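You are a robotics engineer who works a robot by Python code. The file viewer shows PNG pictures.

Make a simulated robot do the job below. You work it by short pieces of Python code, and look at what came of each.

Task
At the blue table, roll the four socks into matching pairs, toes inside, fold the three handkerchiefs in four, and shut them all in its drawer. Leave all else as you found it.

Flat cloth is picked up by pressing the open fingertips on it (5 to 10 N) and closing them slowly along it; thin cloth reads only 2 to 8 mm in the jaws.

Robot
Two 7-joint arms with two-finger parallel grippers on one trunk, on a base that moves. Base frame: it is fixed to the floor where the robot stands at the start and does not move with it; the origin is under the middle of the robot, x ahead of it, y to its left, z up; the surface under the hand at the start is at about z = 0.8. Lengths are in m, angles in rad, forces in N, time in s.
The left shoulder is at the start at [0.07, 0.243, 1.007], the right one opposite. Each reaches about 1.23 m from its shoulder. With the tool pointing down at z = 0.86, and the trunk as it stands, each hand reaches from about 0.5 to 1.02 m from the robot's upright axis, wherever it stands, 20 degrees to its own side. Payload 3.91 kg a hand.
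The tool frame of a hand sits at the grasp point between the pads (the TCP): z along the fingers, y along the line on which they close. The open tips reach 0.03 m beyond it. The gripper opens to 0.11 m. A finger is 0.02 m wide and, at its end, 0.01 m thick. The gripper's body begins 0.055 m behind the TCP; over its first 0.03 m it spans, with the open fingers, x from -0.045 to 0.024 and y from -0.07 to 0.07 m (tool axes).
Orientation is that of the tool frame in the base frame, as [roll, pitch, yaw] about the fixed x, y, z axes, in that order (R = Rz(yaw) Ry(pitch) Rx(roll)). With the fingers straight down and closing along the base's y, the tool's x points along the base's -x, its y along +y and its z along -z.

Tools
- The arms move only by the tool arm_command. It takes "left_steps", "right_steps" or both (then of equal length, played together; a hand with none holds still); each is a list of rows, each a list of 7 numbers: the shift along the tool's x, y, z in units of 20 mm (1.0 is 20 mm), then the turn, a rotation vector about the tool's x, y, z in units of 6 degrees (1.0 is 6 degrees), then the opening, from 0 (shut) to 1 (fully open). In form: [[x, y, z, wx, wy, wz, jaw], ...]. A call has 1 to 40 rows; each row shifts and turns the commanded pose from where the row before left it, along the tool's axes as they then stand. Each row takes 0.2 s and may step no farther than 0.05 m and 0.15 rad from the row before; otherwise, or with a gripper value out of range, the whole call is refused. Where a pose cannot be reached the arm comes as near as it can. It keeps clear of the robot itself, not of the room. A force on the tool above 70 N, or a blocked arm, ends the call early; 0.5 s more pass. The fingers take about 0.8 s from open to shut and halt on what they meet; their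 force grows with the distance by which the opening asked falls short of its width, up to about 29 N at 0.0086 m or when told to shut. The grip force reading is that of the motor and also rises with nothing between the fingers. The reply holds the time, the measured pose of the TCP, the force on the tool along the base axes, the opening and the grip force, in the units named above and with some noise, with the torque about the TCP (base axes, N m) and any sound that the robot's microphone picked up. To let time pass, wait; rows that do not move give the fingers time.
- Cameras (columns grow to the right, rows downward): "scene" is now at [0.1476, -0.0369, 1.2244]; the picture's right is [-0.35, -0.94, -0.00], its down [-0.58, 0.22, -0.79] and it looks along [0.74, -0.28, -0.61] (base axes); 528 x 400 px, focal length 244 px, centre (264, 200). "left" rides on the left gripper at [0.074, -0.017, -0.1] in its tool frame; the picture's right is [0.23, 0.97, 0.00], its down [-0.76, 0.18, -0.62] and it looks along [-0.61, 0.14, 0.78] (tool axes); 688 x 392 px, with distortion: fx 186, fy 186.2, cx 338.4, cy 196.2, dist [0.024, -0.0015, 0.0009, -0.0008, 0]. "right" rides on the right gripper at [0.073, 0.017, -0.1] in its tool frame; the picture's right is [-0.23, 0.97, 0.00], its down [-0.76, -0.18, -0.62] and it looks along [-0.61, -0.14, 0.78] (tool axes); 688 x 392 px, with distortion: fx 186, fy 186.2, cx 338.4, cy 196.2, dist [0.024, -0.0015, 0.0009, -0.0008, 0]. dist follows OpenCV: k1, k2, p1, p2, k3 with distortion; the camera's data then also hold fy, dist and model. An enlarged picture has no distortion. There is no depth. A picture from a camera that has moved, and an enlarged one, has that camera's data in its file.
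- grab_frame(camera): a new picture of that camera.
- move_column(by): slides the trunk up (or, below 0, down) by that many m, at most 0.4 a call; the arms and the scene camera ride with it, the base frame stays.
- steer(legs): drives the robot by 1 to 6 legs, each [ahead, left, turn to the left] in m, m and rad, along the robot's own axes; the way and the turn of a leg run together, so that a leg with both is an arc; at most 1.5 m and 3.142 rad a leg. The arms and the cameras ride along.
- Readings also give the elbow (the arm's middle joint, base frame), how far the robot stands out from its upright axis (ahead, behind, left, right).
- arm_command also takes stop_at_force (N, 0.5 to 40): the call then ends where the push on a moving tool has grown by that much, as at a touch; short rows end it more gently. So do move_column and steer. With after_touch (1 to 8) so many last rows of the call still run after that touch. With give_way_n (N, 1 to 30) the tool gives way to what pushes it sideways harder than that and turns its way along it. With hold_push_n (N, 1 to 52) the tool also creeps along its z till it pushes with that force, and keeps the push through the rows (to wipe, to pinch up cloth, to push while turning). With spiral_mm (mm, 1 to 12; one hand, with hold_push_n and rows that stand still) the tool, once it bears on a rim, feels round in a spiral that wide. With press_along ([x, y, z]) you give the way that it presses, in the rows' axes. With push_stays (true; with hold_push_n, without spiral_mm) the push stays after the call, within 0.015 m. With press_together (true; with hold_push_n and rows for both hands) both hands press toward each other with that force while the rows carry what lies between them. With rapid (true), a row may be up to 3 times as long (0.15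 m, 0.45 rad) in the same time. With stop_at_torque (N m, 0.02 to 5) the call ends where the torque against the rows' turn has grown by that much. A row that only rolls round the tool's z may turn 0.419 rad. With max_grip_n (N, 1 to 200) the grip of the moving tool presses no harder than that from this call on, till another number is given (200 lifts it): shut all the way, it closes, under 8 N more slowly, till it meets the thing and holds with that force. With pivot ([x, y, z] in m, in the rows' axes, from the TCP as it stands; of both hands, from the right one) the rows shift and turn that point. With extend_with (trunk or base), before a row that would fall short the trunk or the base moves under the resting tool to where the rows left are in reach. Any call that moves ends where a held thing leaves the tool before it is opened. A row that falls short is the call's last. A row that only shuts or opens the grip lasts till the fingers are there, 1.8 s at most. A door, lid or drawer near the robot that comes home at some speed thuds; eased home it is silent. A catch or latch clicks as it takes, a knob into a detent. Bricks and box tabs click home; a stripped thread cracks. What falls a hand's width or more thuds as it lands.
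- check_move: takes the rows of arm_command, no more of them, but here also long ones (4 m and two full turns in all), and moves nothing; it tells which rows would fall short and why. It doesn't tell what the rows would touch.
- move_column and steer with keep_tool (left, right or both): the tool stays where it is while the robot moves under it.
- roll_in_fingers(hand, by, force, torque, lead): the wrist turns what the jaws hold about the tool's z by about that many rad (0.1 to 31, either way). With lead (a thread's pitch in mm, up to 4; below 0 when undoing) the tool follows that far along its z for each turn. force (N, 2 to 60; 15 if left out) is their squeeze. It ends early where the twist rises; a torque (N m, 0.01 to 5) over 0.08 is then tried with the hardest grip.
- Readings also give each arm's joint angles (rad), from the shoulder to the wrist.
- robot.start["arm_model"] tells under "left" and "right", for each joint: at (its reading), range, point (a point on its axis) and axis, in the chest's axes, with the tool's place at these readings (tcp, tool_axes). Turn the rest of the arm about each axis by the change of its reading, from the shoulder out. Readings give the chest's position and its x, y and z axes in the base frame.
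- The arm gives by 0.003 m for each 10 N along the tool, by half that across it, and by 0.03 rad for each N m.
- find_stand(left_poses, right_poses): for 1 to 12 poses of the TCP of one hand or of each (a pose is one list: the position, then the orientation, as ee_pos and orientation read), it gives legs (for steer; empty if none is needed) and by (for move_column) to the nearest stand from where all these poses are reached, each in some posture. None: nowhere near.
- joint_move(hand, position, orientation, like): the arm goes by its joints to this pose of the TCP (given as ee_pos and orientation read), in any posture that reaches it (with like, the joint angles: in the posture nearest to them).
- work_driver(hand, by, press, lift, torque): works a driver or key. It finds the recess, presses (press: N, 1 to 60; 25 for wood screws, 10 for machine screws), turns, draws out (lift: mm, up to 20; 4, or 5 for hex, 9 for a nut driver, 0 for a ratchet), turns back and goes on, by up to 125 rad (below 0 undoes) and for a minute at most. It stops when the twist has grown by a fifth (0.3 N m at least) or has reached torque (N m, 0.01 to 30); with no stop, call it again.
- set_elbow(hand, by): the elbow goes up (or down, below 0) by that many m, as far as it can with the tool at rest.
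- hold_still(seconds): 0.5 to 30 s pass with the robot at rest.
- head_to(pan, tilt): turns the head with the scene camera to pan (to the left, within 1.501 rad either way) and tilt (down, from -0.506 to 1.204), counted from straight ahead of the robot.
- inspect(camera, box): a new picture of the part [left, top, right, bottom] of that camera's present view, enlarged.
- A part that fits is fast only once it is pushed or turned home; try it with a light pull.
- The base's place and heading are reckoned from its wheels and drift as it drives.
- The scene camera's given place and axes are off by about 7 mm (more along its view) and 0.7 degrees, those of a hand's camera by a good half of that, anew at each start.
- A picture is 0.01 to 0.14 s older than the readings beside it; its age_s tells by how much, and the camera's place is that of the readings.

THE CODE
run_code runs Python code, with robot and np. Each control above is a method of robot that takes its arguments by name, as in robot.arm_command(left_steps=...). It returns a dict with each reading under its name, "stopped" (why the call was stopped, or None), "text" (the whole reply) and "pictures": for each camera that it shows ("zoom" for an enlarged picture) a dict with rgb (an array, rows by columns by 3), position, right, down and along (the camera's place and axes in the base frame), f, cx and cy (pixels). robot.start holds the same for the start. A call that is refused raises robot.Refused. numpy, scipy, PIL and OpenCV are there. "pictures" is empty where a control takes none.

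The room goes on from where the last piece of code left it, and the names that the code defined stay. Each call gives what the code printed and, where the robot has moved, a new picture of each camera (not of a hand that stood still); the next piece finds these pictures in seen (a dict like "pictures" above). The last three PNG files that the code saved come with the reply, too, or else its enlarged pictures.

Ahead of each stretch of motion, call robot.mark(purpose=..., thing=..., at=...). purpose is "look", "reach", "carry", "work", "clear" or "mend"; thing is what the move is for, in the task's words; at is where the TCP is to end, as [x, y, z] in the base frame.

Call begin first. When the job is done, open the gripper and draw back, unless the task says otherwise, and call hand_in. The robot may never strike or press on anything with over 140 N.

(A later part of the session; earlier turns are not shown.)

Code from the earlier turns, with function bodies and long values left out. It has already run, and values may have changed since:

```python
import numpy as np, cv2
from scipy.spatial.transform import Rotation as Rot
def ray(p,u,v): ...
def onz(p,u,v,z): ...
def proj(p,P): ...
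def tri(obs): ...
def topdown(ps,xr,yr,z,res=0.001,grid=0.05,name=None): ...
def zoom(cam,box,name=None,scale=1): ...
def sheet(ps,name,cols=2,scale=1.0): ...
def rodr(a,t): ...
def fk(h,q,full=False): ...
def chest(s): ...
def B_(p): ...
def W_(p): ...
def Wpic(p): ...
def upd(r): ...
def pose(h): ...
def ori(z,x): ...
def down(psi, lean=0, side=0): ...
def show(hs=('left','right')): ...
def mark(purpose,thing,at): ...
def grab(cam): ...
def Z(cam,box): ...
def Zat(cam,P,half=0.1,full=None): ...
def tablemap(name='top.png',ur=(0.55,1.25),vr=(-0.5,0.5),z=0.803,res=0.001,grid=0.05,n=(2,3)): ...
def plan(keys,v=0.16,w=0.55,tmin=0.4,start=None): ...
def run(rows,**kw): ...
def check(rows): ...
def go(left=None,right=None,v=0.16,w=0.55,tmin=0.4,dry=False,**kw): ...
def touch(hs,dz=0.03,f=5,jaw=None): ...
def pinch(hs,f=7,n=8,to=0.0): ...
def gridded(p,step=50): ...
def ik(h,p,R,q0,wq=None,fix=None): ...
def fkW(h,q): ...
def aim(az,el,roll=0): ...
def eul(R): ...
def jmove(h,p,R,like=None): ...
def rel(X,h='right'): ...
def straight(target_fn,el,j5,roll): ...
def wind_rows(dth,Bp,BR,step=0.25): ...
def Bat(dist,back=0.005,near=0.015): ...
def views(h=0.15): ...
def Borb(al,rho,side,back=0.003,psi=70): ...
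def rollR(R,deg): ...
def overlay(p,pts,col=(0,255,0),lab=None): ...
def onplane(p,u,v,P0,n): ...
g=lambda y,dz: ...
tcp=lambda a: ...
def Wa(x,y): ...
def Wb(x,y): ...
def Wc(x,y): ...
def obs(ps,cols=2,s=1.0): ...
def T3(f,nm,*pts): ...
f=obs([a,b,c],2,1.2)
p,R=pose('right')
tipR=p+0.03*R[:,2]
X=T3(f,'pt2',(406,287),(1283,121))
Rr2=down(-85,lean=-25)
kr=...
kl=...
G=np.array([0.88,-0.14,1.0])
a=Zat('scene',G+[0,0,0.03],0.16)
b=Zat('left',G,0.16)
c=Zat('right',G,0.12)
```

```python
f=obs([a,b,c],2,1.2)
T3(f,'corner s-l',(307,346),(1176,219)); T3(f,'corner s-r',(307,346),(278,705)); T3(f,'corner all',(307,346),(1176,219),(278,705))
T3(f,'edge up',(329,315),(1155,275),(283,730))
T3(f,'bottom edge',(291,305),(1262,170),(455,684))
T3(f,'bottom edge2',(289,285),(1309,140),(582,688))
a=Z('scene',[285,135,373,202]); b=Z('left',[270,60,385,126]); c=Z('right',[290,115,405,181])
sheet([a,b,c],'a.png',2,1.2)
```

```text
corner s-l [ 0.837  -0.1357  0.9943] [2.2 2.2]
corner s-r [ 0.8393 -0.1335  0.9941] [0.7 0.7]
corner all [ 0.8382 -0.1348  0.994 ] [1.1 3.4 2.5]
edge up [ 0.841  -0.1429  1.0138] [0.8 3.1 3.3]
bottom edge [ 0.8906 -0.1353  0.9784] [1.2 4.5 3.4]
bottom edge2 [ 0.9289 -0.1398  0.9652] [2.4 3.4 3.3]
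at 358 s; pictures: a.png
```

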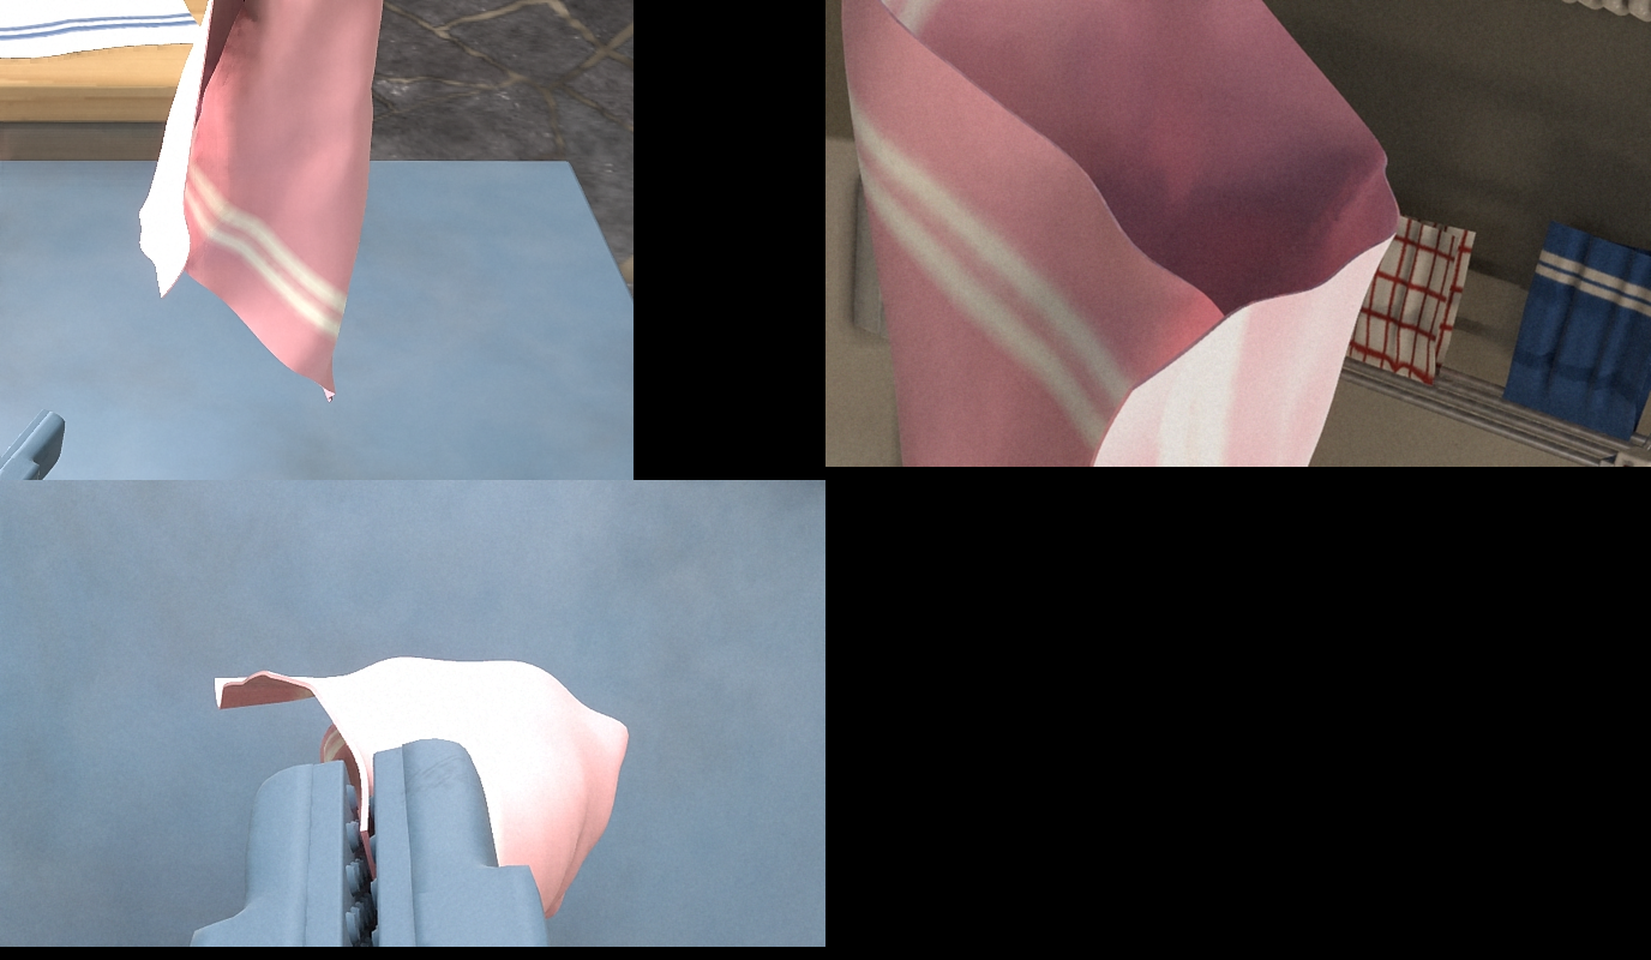

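```python
Rg=down(-12,lean=95); d=Rg[:,2]; tips=np.array([0.865,-0.1405,1.003]); pg=tips-0.03*d
mark('reach','second corner of the pink handkerchief',pg)
k=[(pg-0.05*d,Rg,0.03,1.2),(pg,Rg,0.028,0.9)]
go(left=k,dry=True); go(left=k)
v1=[Zat('scene',tips,0.08),Zat('left',tips,0.07)]
go(left=[(None,None,0.0,0.8),(None,None,0.0,0.4)]); show()
sheet(v1+[Zat('scene',tips,0.08),Zat('left',tips,0.07)],'a.png',2)
```

```text
11 rows; every row is in reach
["left joints allow a turn about the tool's z of: [5.585, -2.269]"]
["left joints allow a turn about the tool's z of: [5.585, -2.269]"]
left p [ 0.8356 -0.1344  1.0012] z [ 0.97 -0.21  0.09] x [ 0.09 -0.02 -1.  ] w 0.0018 gf 27.6 F [-0.4 -1.6  0.9] q [ 1.27  0.36 -1.84  2.06 -0.53 -1.6   1.75] elb [0.71 0.39 1.09]
right p [ 0.8991 -0.18    1.2755] z [-0.03  0.42 -0.91] x [-0.08  0.9   0.42] w 0.0018 gf 28.4 F [-0.3 -1.3  0. ] q [ 2.25  0.79 -2.1   1.81  2.34 -1.16  2.25] elb [ 0.54 -0.61  1.5 ]
t 362.5 stopped None
at 363 s; pictures: scene, left, a.png
```

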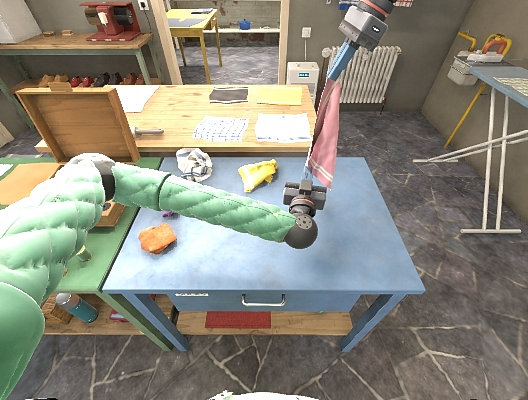

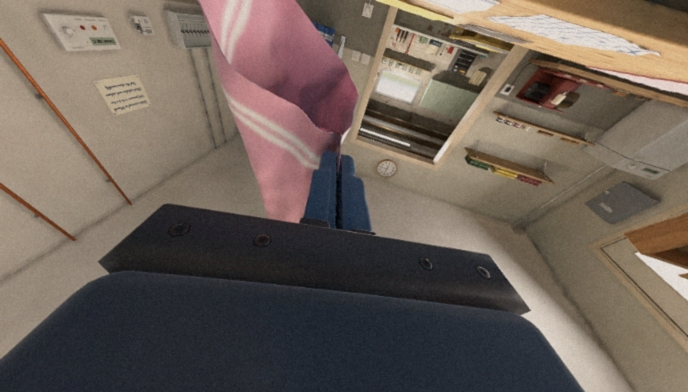

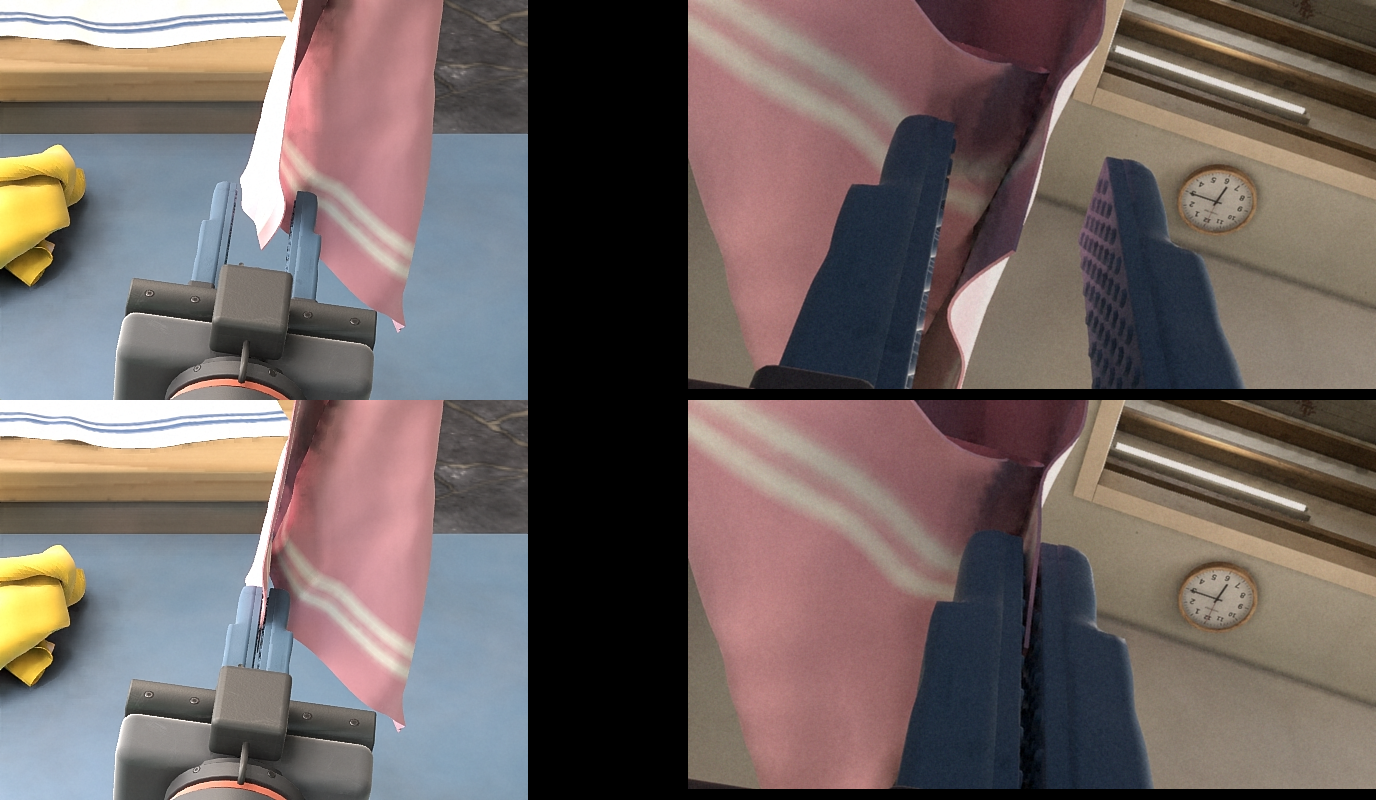

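```python
from scipy.spatial.transform import Slerp
OFF={'right':np.array([0.009,0,0.03]),'left':np.array([-0.010,0,0.006])}
def ref(h): p,R=pose(h); return p+R@OFF[h]
def slerpR(R0,R1,f): return R0@Rot.from_rotvec(Rot.from_matrix(R0.T@R1).as_rotvec()*f).as_matrix()
def spread(mid,dirv,dist,Rl,Rr,n=4,sag=0.015,Rl_mid=None,Rr_mid=None):
    l0,r0=ref('left'),ref('right'); m0=(l0+r0)/2; e0=l0-r0; d0=np.linalg.norm(e0); e0/=d0; e1=np.array(dirv,float)/np.linalg.norm(dirv)
    ax=np.cross(e0,e1); ang=np.arccos(np.clip(e0@e1,-1,1)); ax/=np.linalg.norm(ax)
    Rl0,Rr0=pose('left')[1],pose('right')[1]; kl=[];kr=[]
    def via(R0,Rm,R1,f):
        if Rm is None: return slerpR(R0,R1,f)
        return slerpR(R0,Rm,2*f) if f<=0.5 else slerpR(Rm,R1,2*f-1)
    for i in range(1,n+1):
        f=i/n; e=rodr(ax,ang*f)@e0; m=m0+(np.array(mid)-m0)*f; dd=d0+(dist-d0)*f-sag*np.sin(np.pi*f)
        A=via(Rl0,Rl_mid,Rl,f); Bq=via(Rr0,Rr_mid,Rr,f)
        kl.append((m+e*dd/2-A@OFF['left'],A,0.0)); kr.append((m-e*dd/2-Bq@OFF['right'],Bq,0.0))
    return kl,kr
print(np.linalg.norm(ref('left')-ref('right')))
RL=down(-90,lean=22); RR=down(-90,lean=-55)
kl,kr=spread([0.72,-0.27,1.14],[0,1,0],0.238,RL,RR)
go(left=kl,right=kr,v=0.12,dry=True)
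```

```text
0.24812385439385987
17 rows; every row is in reach
at 363 s; pictures: scene
```

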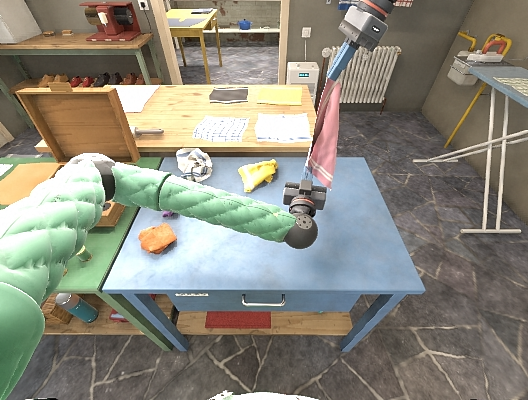

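```python
mark('work','spread the pink handkerchief',kr[-1][0])
go(left=kl,right=kr,v=0.10,w=0.45); show()
m=(ref('left')+ref('right'))/2
a=Zat('scene',m-[0,0,0.14],0.26); b=Zat('left',ref('left')+[0,-0.03,-0.03],0.12); c=Zat('right',ref('right')+[0,0.03,-0.03],0.12)
sheet([a,b,c],'a.png',2,1.2)
```

```text
["left joints allow a turn about the tool's z of: [2.967, -3.665]", "right joints allow a turn about the tool's z of: [1.047, -4.887]"]
left p [ 0.7197 -0.1406  1.1425] z [-0.   -0.38 -0.93] x [ 0.    0.93 -0.38] w 0.0018 gf 28.0 F [ 0.3 -1.8 -0.5] q [ 2.16  0.35 -2.04  2.11  1.97 -0.72 -0.04] elb [0.66 0.39 1.53]
right p [ 0.7201 -0.4186  1.1501] z [-0.    0.82 -0.57] x [0.   0.57 0.82] w 0.0018 gf 29.2 F [-0.   1.  -0.6] q [ 2.09  1.55 -2.08  2.08  2.47 -1.15  1.89] elb [ 0.26 -0.79  1.26]
t 367.1 stopped None
at 368 s; pictures: scene, right, left, a.png
```

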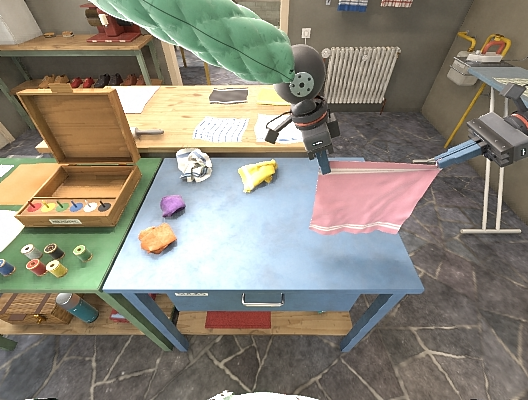

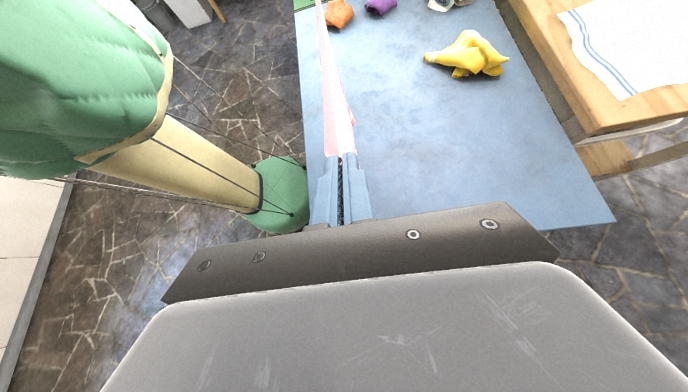

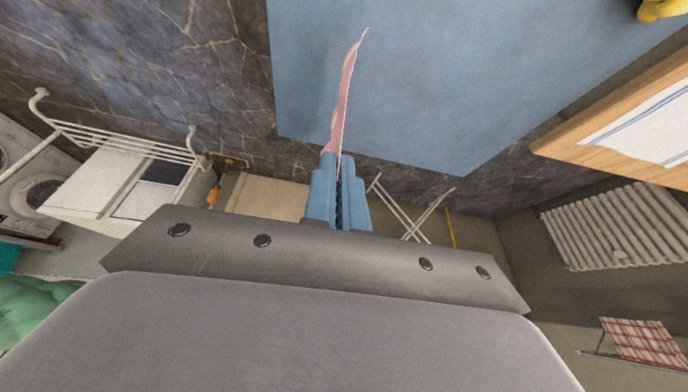

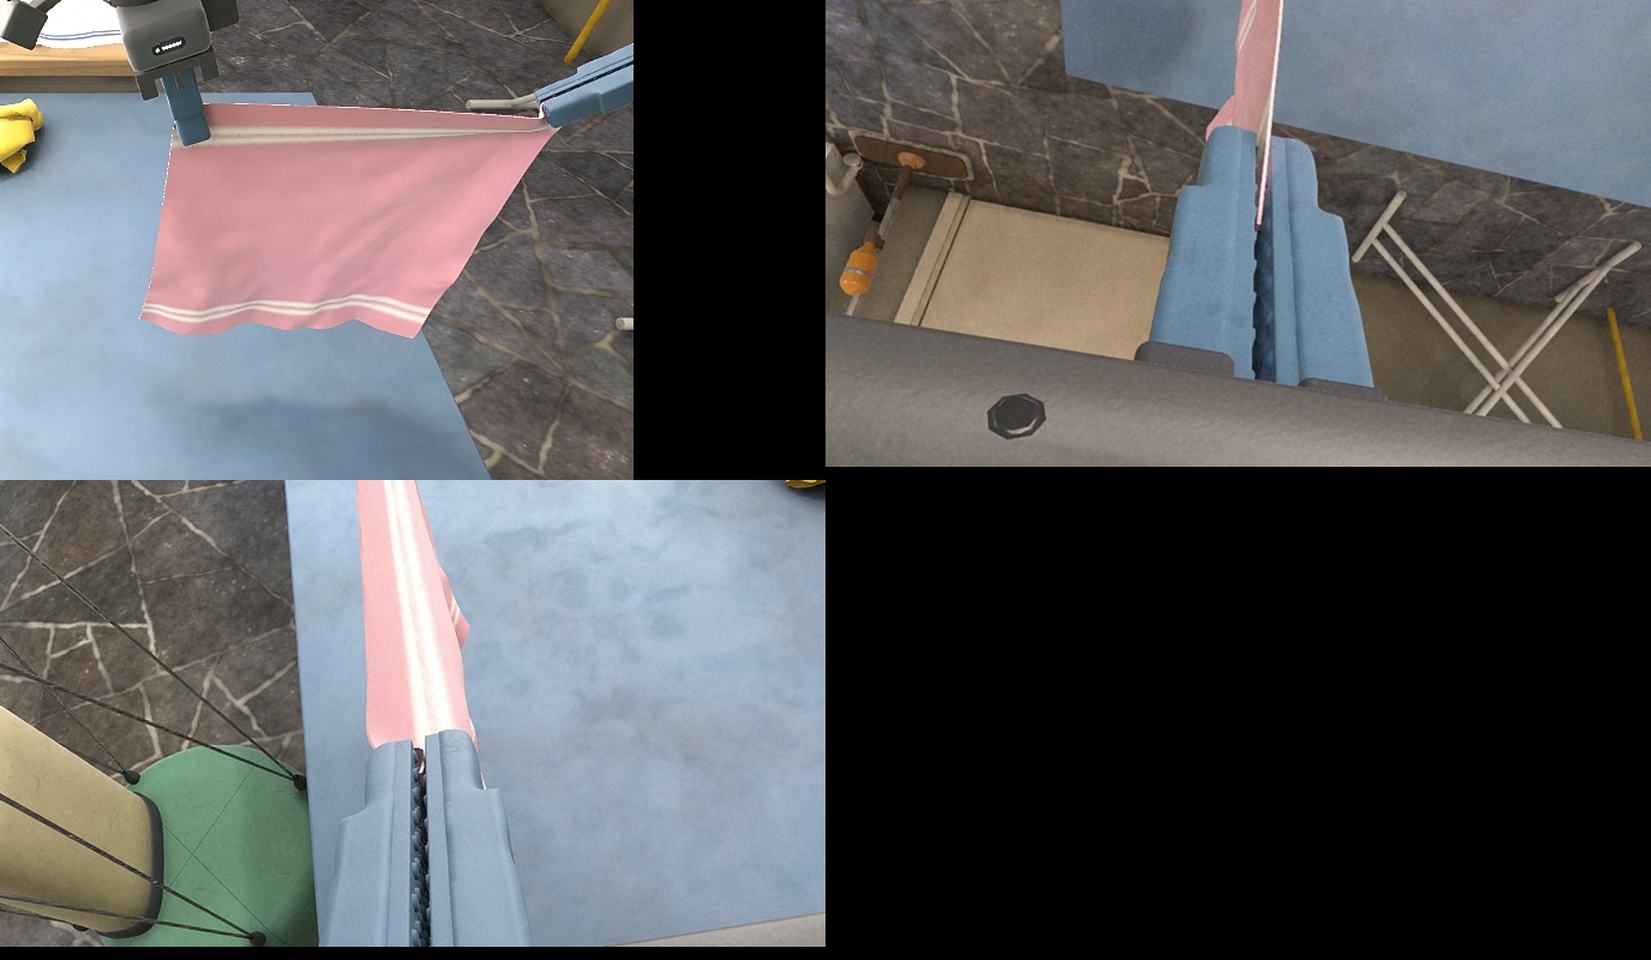

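```python
for nm,(x,y) in dict(BL=(141,319),BR=(414,338),Bm=(270,325),TL=(177,108),Tm=(380,110),TR=(556,122)).items():
    print(nm,np.round(onplane(a,x/1.2,y/1.2,np.array([0.72,0,0]),np.array([1.,0,0])),3))
print(ref('left'),ref('right'))
```

```text
BL [ 0.72  -0.14   0.895]
BR [ 0.72  -0.403  0.863]
Bm [ 0.72  -0.261  0.885]
TL [ 0.72  -0.133  1.137]
Tm [ 0.72  -0.275  1.134]
TR [ 0.72  -0.403  1.123]
[ 0.71961558 -0.15209044  1.14071785] [ 0.72000051 -0.38883619  1.14032673]
at 368 s; pictures: none, as the robot has not moved
```

```python
def edge_keys(path,dist,RL,RR,vc=None,yaw=0):
    kl=[];kr=[]; Y=Rot.from_euler('z',np.radians(yaw)).as_matrix()
    for q in path:
        m=np.array(q[:3],float); e=Y@np.array([0,1,0.]); A,Bq=Y@RL,Y@RR
        kl.append((m+e*dist/2-A@OFF['left'],A,0.0)); kr.append((m-e*dist/2-Bq@OFF['right'],Bq,0.0))
    return kl,kr
vc=-0.27
kl,kr=edge_keys([(0.725,vc,1.10),(0.76,vc,1.06),(0.85,vc,0.99),(0.915,vc,0.948)],0.2345,RL,RR)
mark('work','fold the pink handkerchief in half',kr[-1][0])
go(left=kl,right=kr,v=0.10,dry=True)
go(left=kl,right=kr,v=0.10); show()
a=Zat('scene',[0.84,vc,0.85],0.22); b=Zat('left',[0.83,vc+0.06,0.82],0.2); c=Zat('right',[0.83,vc,0.82],0.2)
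sheet([a,b,c],'a.png',2,1.2)
_=topdown([a],(0.68,1.0),(-0.48,-0.08),0.801,res=0.0006,grid=0.02,name='top.png')
```

```text
15 rows; every row is in reach
["left joints allow a turn about the tool's z of: [2.618, -4.014]", "right joints allow a turn about the tool's z of: [1.571, -4.712]"]
left p [ 0.9155 -0.14    0.949 ] z [-0.   -0.38 -0.93] x [-0.    0.93 -0.38] w 0.0018 gf 27.8 F [ 0.5 -1.5 -0.2] q [ 1.81  0.27 -2.13  1.66  1.95 -0.7  -0.4 ] elb [0.74 0.35 1.36]
right p [ 0.9154 -0.4175  0.9573] z [-0.    0.82 -0.57] x [0.   0.57 0.82] w 0.0018 gf 28.3 F [-0.2  0.6 -0.2] q [ 1.59  1.16 -1.95  1.59  2.63 -1.02  1.49] elb [ 0.46 -0.73  1.25]
t 372.6 stopped None
at 373 s; pictures: scene, right, left, a.png, top.png
```

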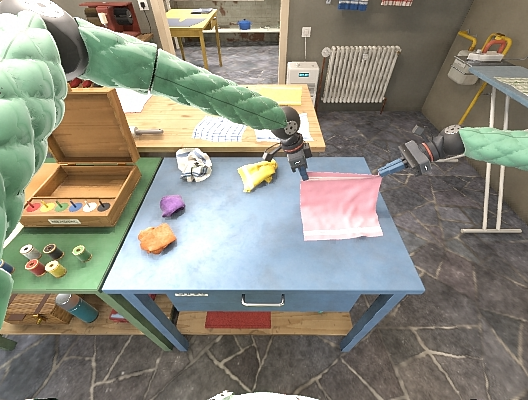

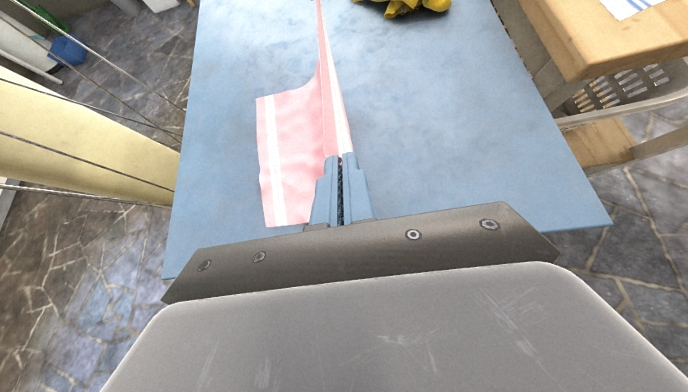

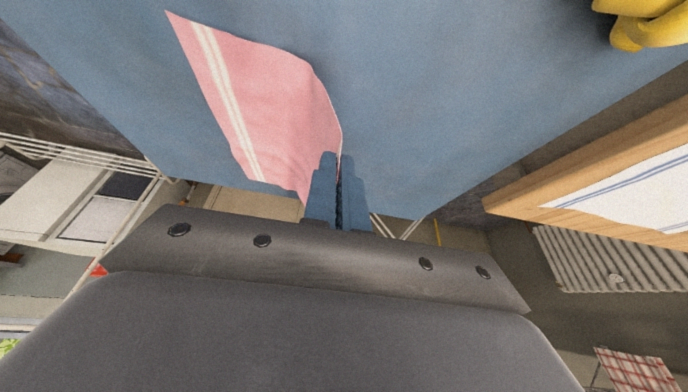

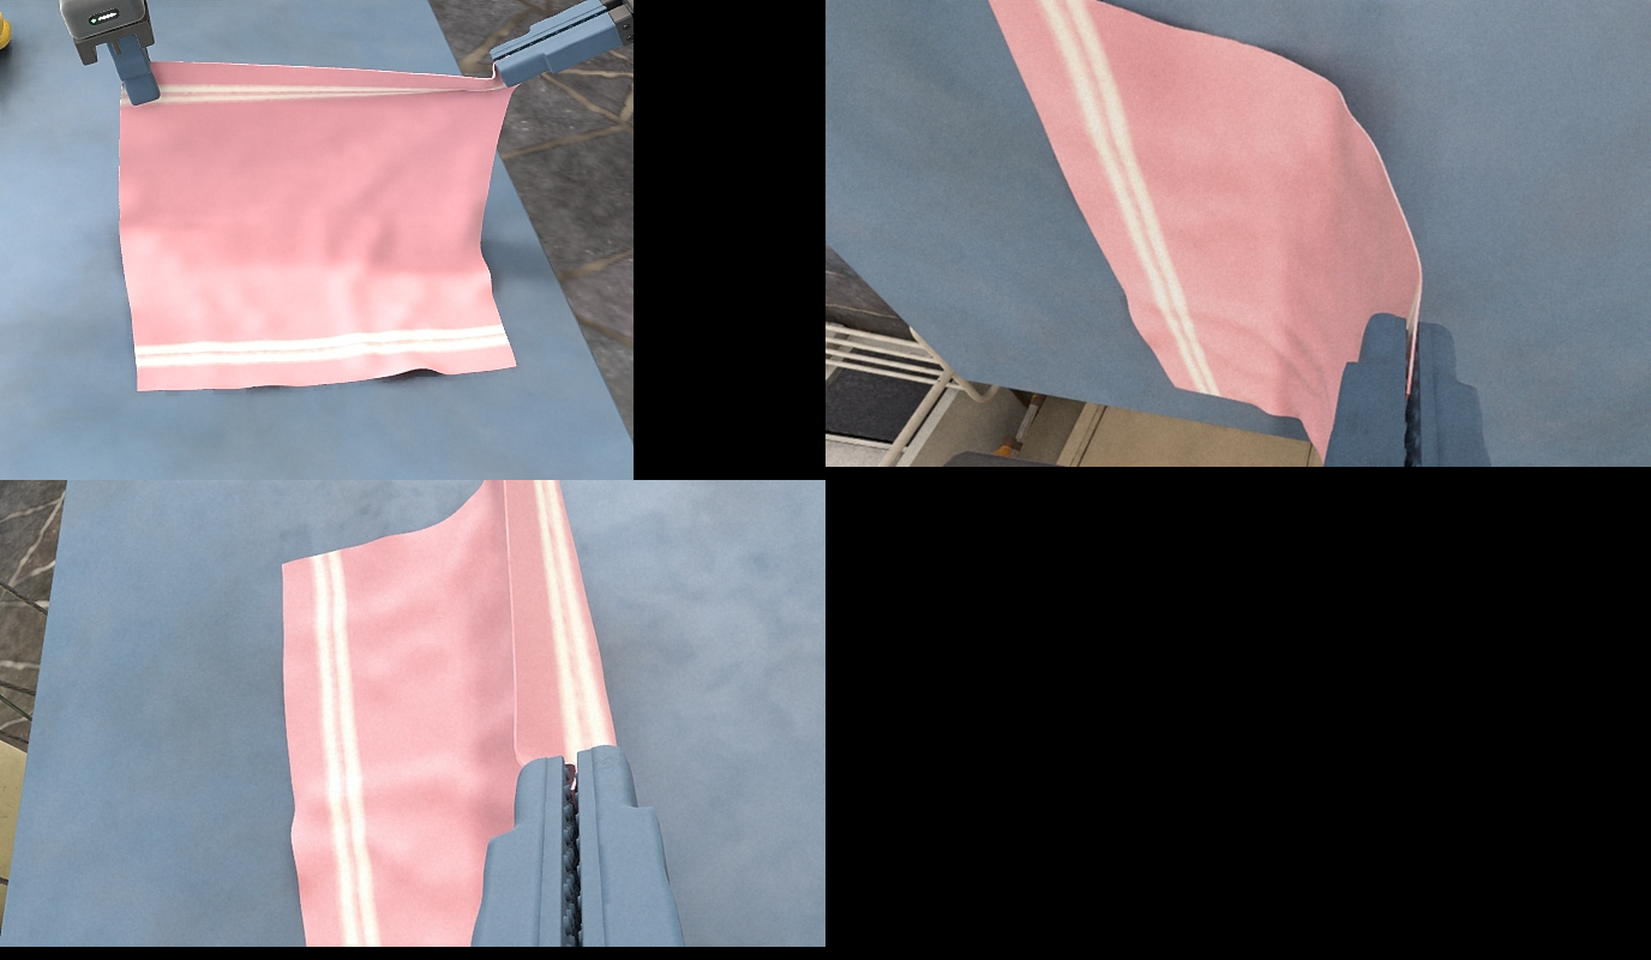

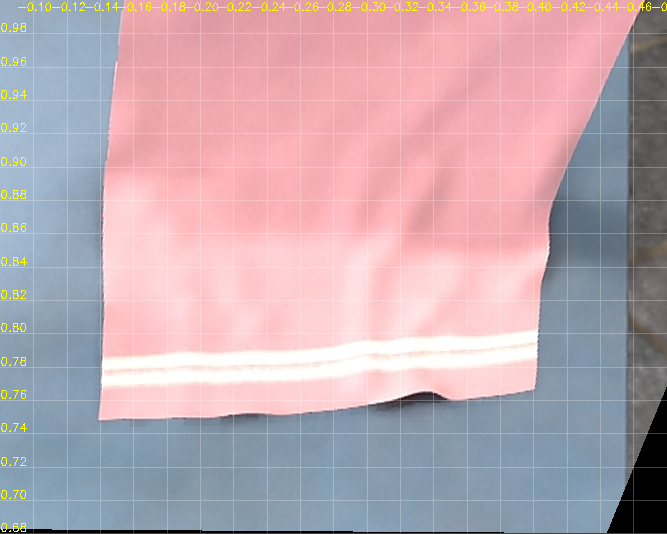

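```python
Lp=grab('left');Rp_=grab('right')
print(onz(Lp,166,11,0.801),onz(Rp_,256,98,0.801),onz(Rp_,265,225,0.801))
def rv_(deg): return Rot.from_euler('y',np.radians(deg)).as_matrix()
def rz_(deg): return Rot.from_euler('z',np.radians(deg)).as_matrix()
def tipkey(t,R,j=0.0,*a): return (np.array(t,float)-0.03*R[:,2],R,j,*a)
def tipof(h): p,R=pose(h); return p+0.03*R[:,2]
tl,tr=tipof('left'),tipof('right'); print(tl,tr)
TL=np.array([0.771,tl[1]-0.002,0.813]); TR=np.array([0.783,tr[1]-0.001,0.815])
kl=[];kr=[]
for f_,hump in((0.35,0.012),(0.72,0.014),(1.0,0.0)):
    A=rv_(-25*f_)@rz_(3*f_)@RL; Bq=rz_(3*f_)@RR
    kl.append(tipkey(tl+(TL-tl)*f_+[0,0,hump],A)); kr.append(tipkey(tr+(TR-tr)*f_+[0,0,hump],Bq))
mark('work','fold the pink handkerchief in half',kr[-1][0])
go(left=kl,right=kr,v=0.08,dry=True)
go(left=kl,right=kr,v=0.08); show()
a=Zat('scene',[0.82,vc,0.81],0.2); b=Zat('left',tipof('left'),0.1); c=Zat('right',tipof('right'),0.1)
sheet([a,b,c],'a.png',2,1.2)
```

```text
[ 0.7452472  -0.13499104  0.801     ] [ 0.75073238 -0.13602728  0.801     ] [ 0.76606223 -0.39683197  0.801     ]
[ 0.9155181  -0.15128693  0.92120733] [ 0.91538604 -0.39293709  0.9401437 ]
13 rows; every row is in reach
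["left joints allow a turn about the tool's z of: [4.363, -4.014]", "right joints allow a turn about the tool's z of: [1.92, -4.538]"]
left p [ 0.7586 -0.1418  0.8386] z [ 0.41 -0.37 -0.83] x [ 0.12  0.93 -0.36] w 0.0018 gf 27.2 F [ 0.4 -2.3  0. ] q [ 1.63  0.26 -2.18  2.05  0.61 -0.87  0.67] elb [0.75 0.35 1.27]
right p [ 0.7851 -0.419   0.8334] z [-0.05  0.82 -0.58] x [-0.03  0.58  0.82] w 0.0018 gf 28.5 F [-0.4  0.6  2.4] q [ 1.42  1.27 -1.99  1.76  2.58 -0.9   1.32] elb [ 0.4  -0.75  1.21]
t 375.7 stopped None
at 376 s; pictures: scene, right, left, a.png
```

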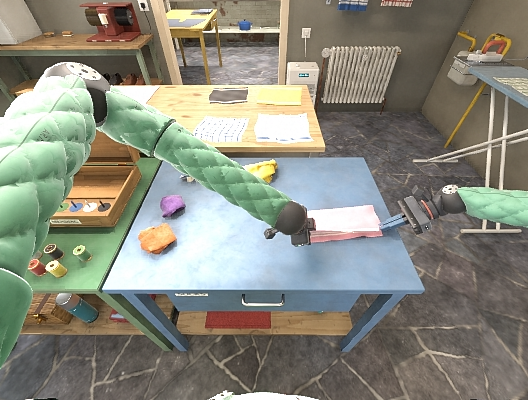

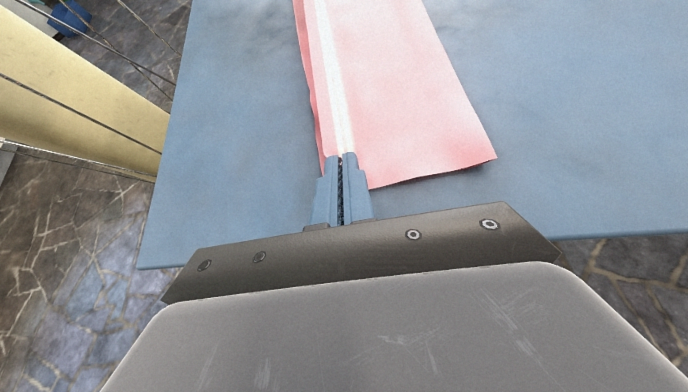

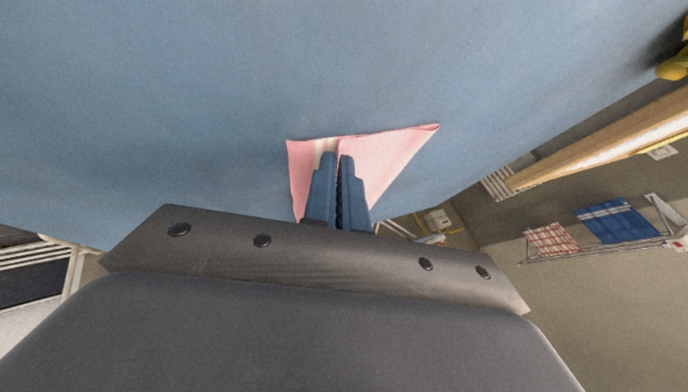

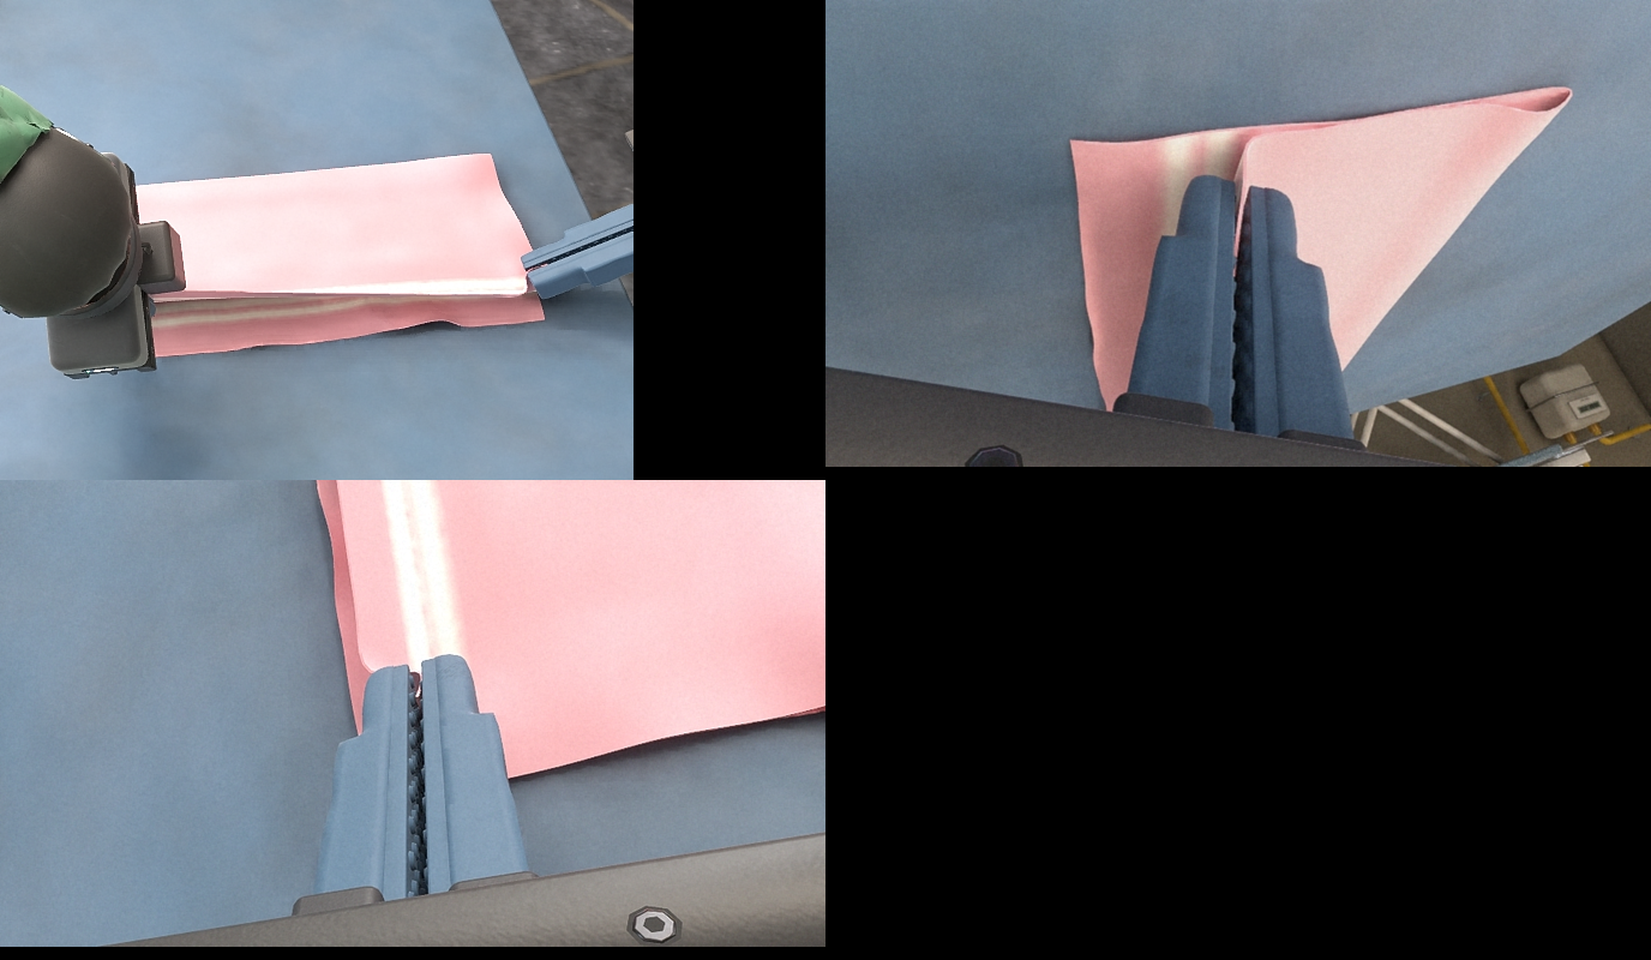

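```python
pl,Rl=pose('left'); pr,Rr=pose('right')
pr1=pr+[-0.006,0,0.004]
mark('clear','pink handkerchief',pl-0.07*Rl[:,2])
kl=[(pl,Rl,0.0,0.4),(pl-0.004*Rl[:,2],Rl,0.024,0.6),(pl-0.04*Rl[:,2]+[-0.006,0,0],Rl,0.03,0.7),(np.array([0.77,-0.115,0.93]),down(-75,lean=10),0.03,0.9)]
kr=[(pr1,Rr,0.0,0.4),(pr1-0.003*Rr[:,2],Rr,0.022,0.6),(pr1-0.035*Rr[:,2]+[0,0,0.005],Rr,0.03,0.7),(np.array([0.80,-0.45,0.93]),down(-75,lean=-40),0.03,0.9)]
go(left=kl,right=kr); show()
a=Zat('scene',[0.82,vc,0.81],0.2); b=Zat('left',[0.81,-0.16,0.8],0.12); c=Zat('right',[0.82,-0.36,0.8],0.12)
sheet([a,b,c],'a.png',2,1.2)
_=topdown([a],(0.68,0.96),(-0.46,-0.08),0.803,res=0.0006,grid=0.02,name='top.png')
```

```text
["left joints allow a turn about the tool's z of: [3.316, -2.618]", "right joints allow a turn about the tool's z of: [1.571, -4.538]"]
left p [ 0.77   -0.1145  0.9296] z [ 0.05 -0.17 -0.98] x [-0.26  0.95 -0.17] w 0.0301 gf 0.1 F [ 0.3  0.2 -0.2] q [ 1.84  0.28 -2.13  1.98  1.55 -0.87  0.37] elb [0.74 0.35 1.38]
right p [ 0.7991 -0.4499  0.9294] z [-0.16  0.62 -0.76] x [-0.2   0.74  0.64] w 0.0293 gf 0.0 F [-0.3 -0.9 -0.2] q [ 1.64  1.3  -1.98  1.81  2.25 -1.14  1.52] elb [ 0.39 -0.76  1.25]
t 380.1 stopped None
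at 380 s; pictures: scene, right, left, a.png, top.png
```

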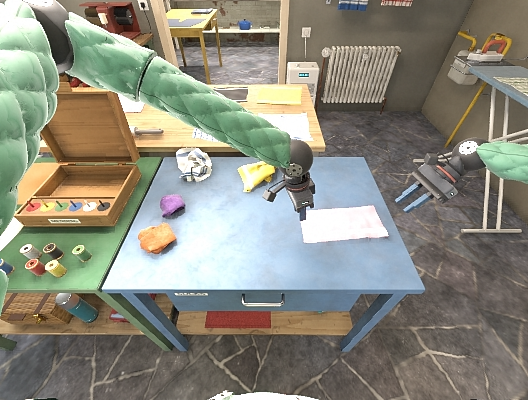

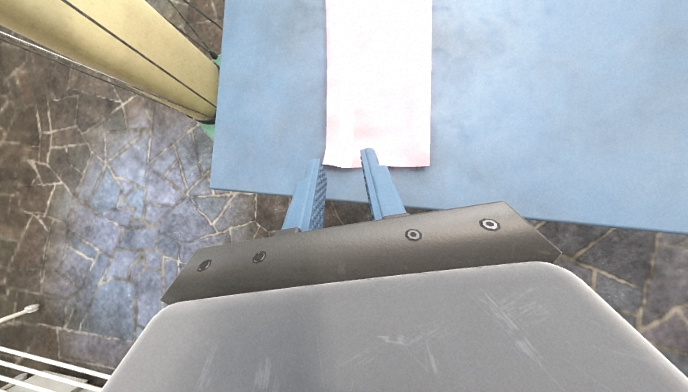

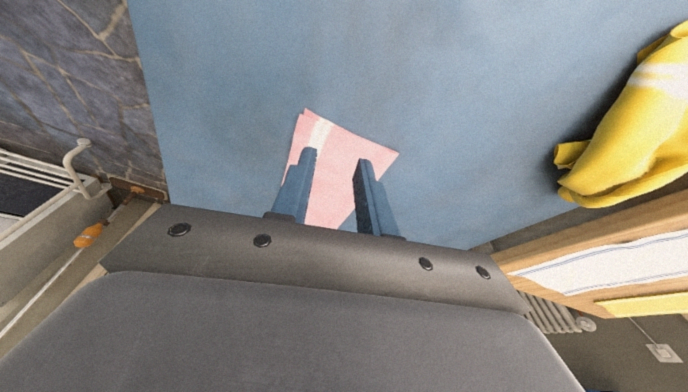

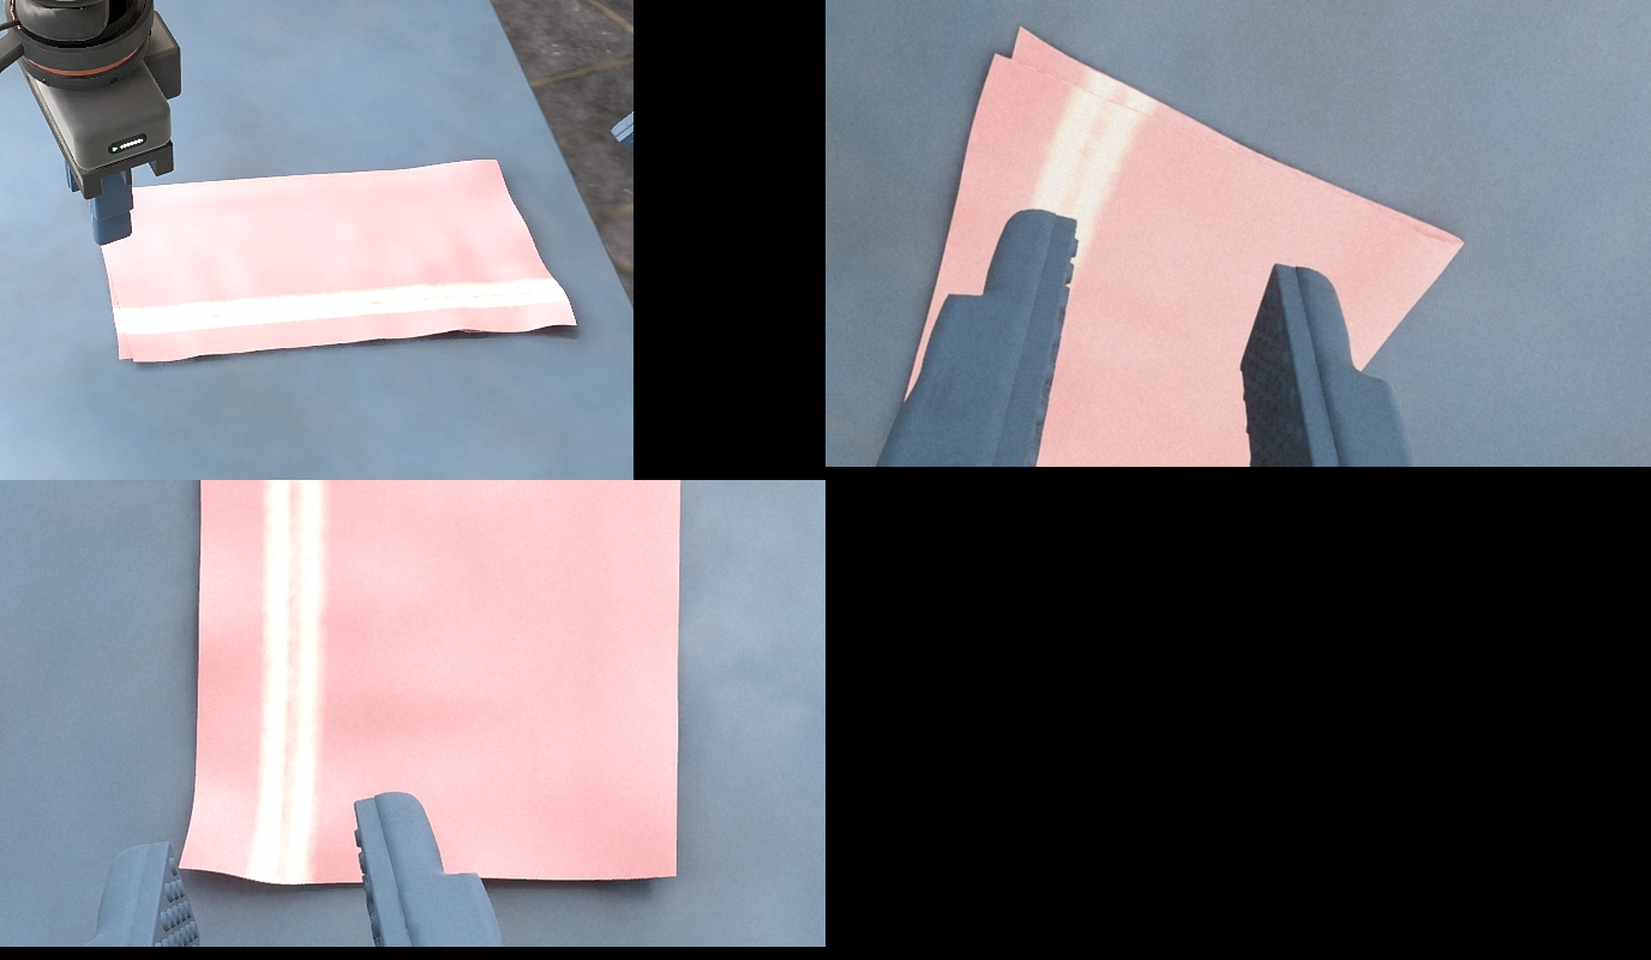

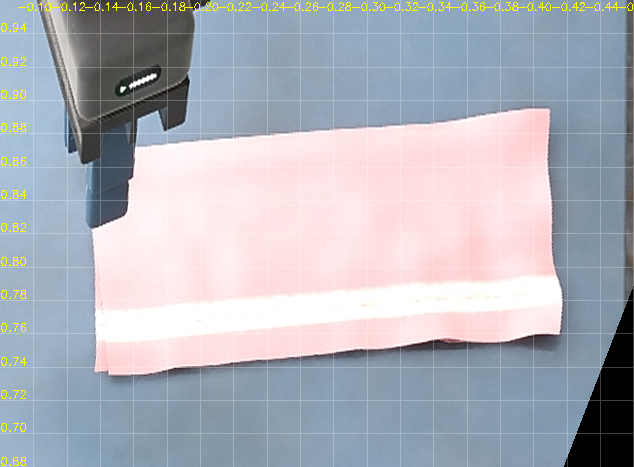

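```python
show()
import inspect as _i
ps=[grab('scene'),grab('left'),grab('right')]
f=obs(ps,2,1.5)
```

```text
left p [ 0.77   -0.1145  0.9296] z [ 0.05 -0.17 -0.98] x [-0.26  0.95 -0.17] w 0.0301 gf 0.1 F [ 0.3  0.2 -0.2] q [ 1.84  0.28 -2.13  1.98  1.55 -0.87  0.37] elb [0.74 0.35 1.38]
right p [ 0.7991 -0.4499  0.9294] z [-0.16  0.62 -0.76] x [-0.2   0.74  0.64] w 0.0293 gf 0.0 F [-0.3 -0.9 -0.2] q [ 1.64  1.3  -1.98  1.81  2.25 -1.14  1.52] elb [ 0.39 -0.76  1.25]
t 380.1 stopped None
at 380 s; pictures: none, as the robot has not moved
```

```python
tablemap()
```

```text
at 380 s; pictures: top.png
```

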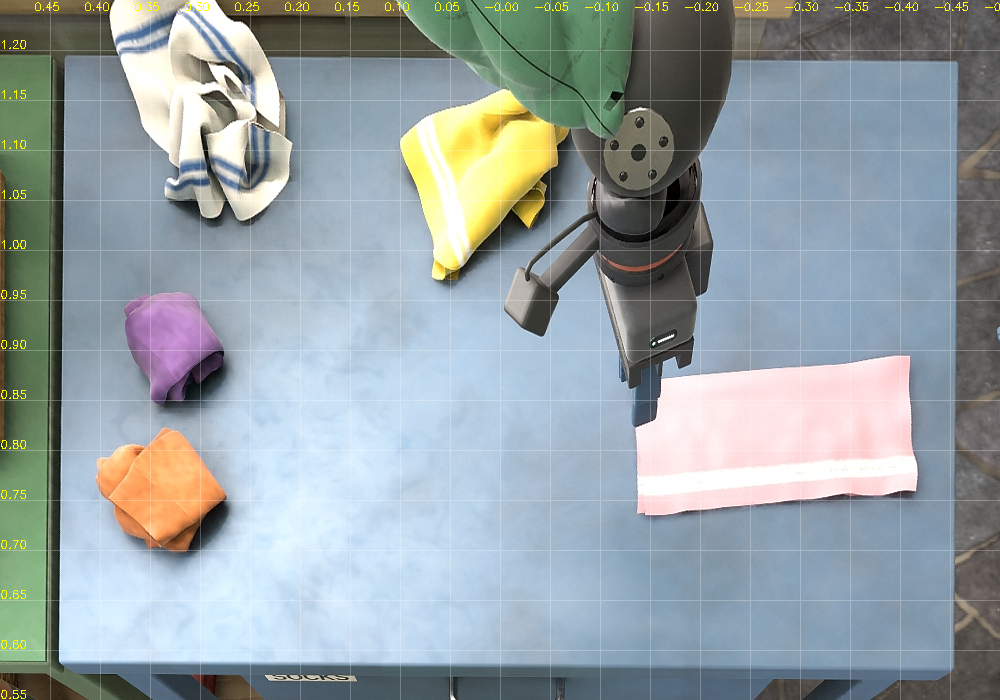

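```python
import dis
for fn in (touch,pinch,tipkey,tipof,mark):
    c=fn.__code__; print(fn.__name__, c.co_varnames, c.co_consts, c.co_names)
ps=[Zat('left',[0.745,-0.14,0.803],0.04),Zat('left',[0.865,-0.135,0.803],0.04),Zat('scene',[0.745,-0.14,0.803],0.05),Zat('right',[0.865,-0.135,0.803],0.06),Zat('right',[0.76,-0.41,0.803],0.05),Zat('scene',[0.89,-0.41,0.803],0.05)]
f=obs(ps,2,1.0)
```

```text
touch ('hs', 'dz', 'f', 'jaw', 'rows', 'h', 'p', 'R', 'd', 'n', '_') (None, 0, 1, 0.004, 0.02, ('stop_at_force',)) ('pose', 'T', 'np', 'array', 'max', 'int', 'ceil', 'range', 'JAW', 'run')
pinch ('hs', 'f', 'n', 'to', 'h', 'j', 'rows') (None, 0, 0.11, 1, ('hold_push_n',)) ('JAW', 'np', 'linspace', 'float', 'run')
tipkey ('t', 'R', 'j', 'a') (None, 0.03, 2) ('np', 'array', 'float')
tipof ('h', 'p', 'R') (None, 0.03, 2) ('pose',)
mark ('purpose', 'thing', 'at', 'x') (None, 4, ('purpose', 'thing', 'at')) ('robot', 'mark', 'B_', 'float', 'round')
at 380 s; pictures: 697_zoom.png, 699_zoom.png, 701_zoom.png
```

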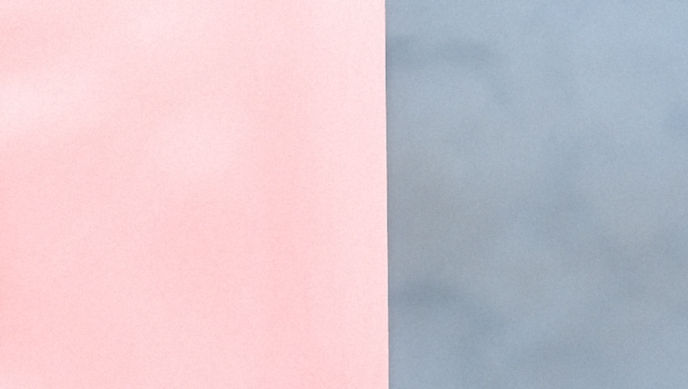

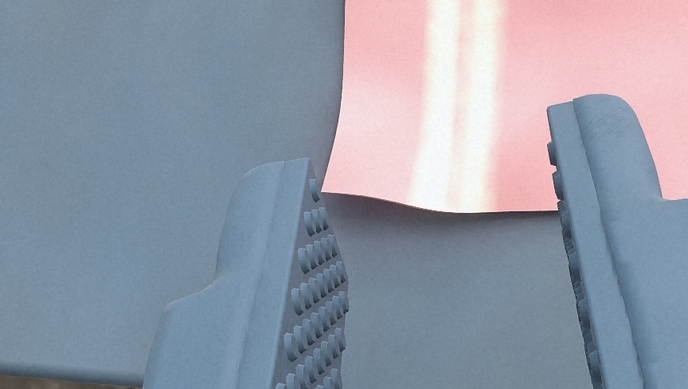

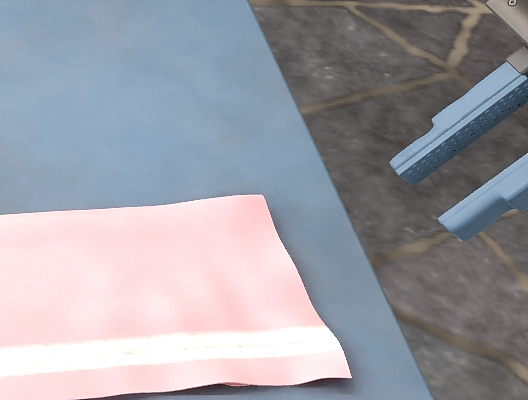

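```python
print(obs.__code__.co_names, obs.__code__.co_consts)
sheet(ps,'s.png',2,1.0)
```

```text
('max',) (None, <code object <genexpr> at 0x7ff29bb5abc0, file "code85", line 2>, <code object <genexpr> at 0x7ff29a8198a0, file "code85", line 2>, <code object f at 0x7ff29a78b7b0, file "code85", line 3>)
at 380 s; pictures: s.png
```

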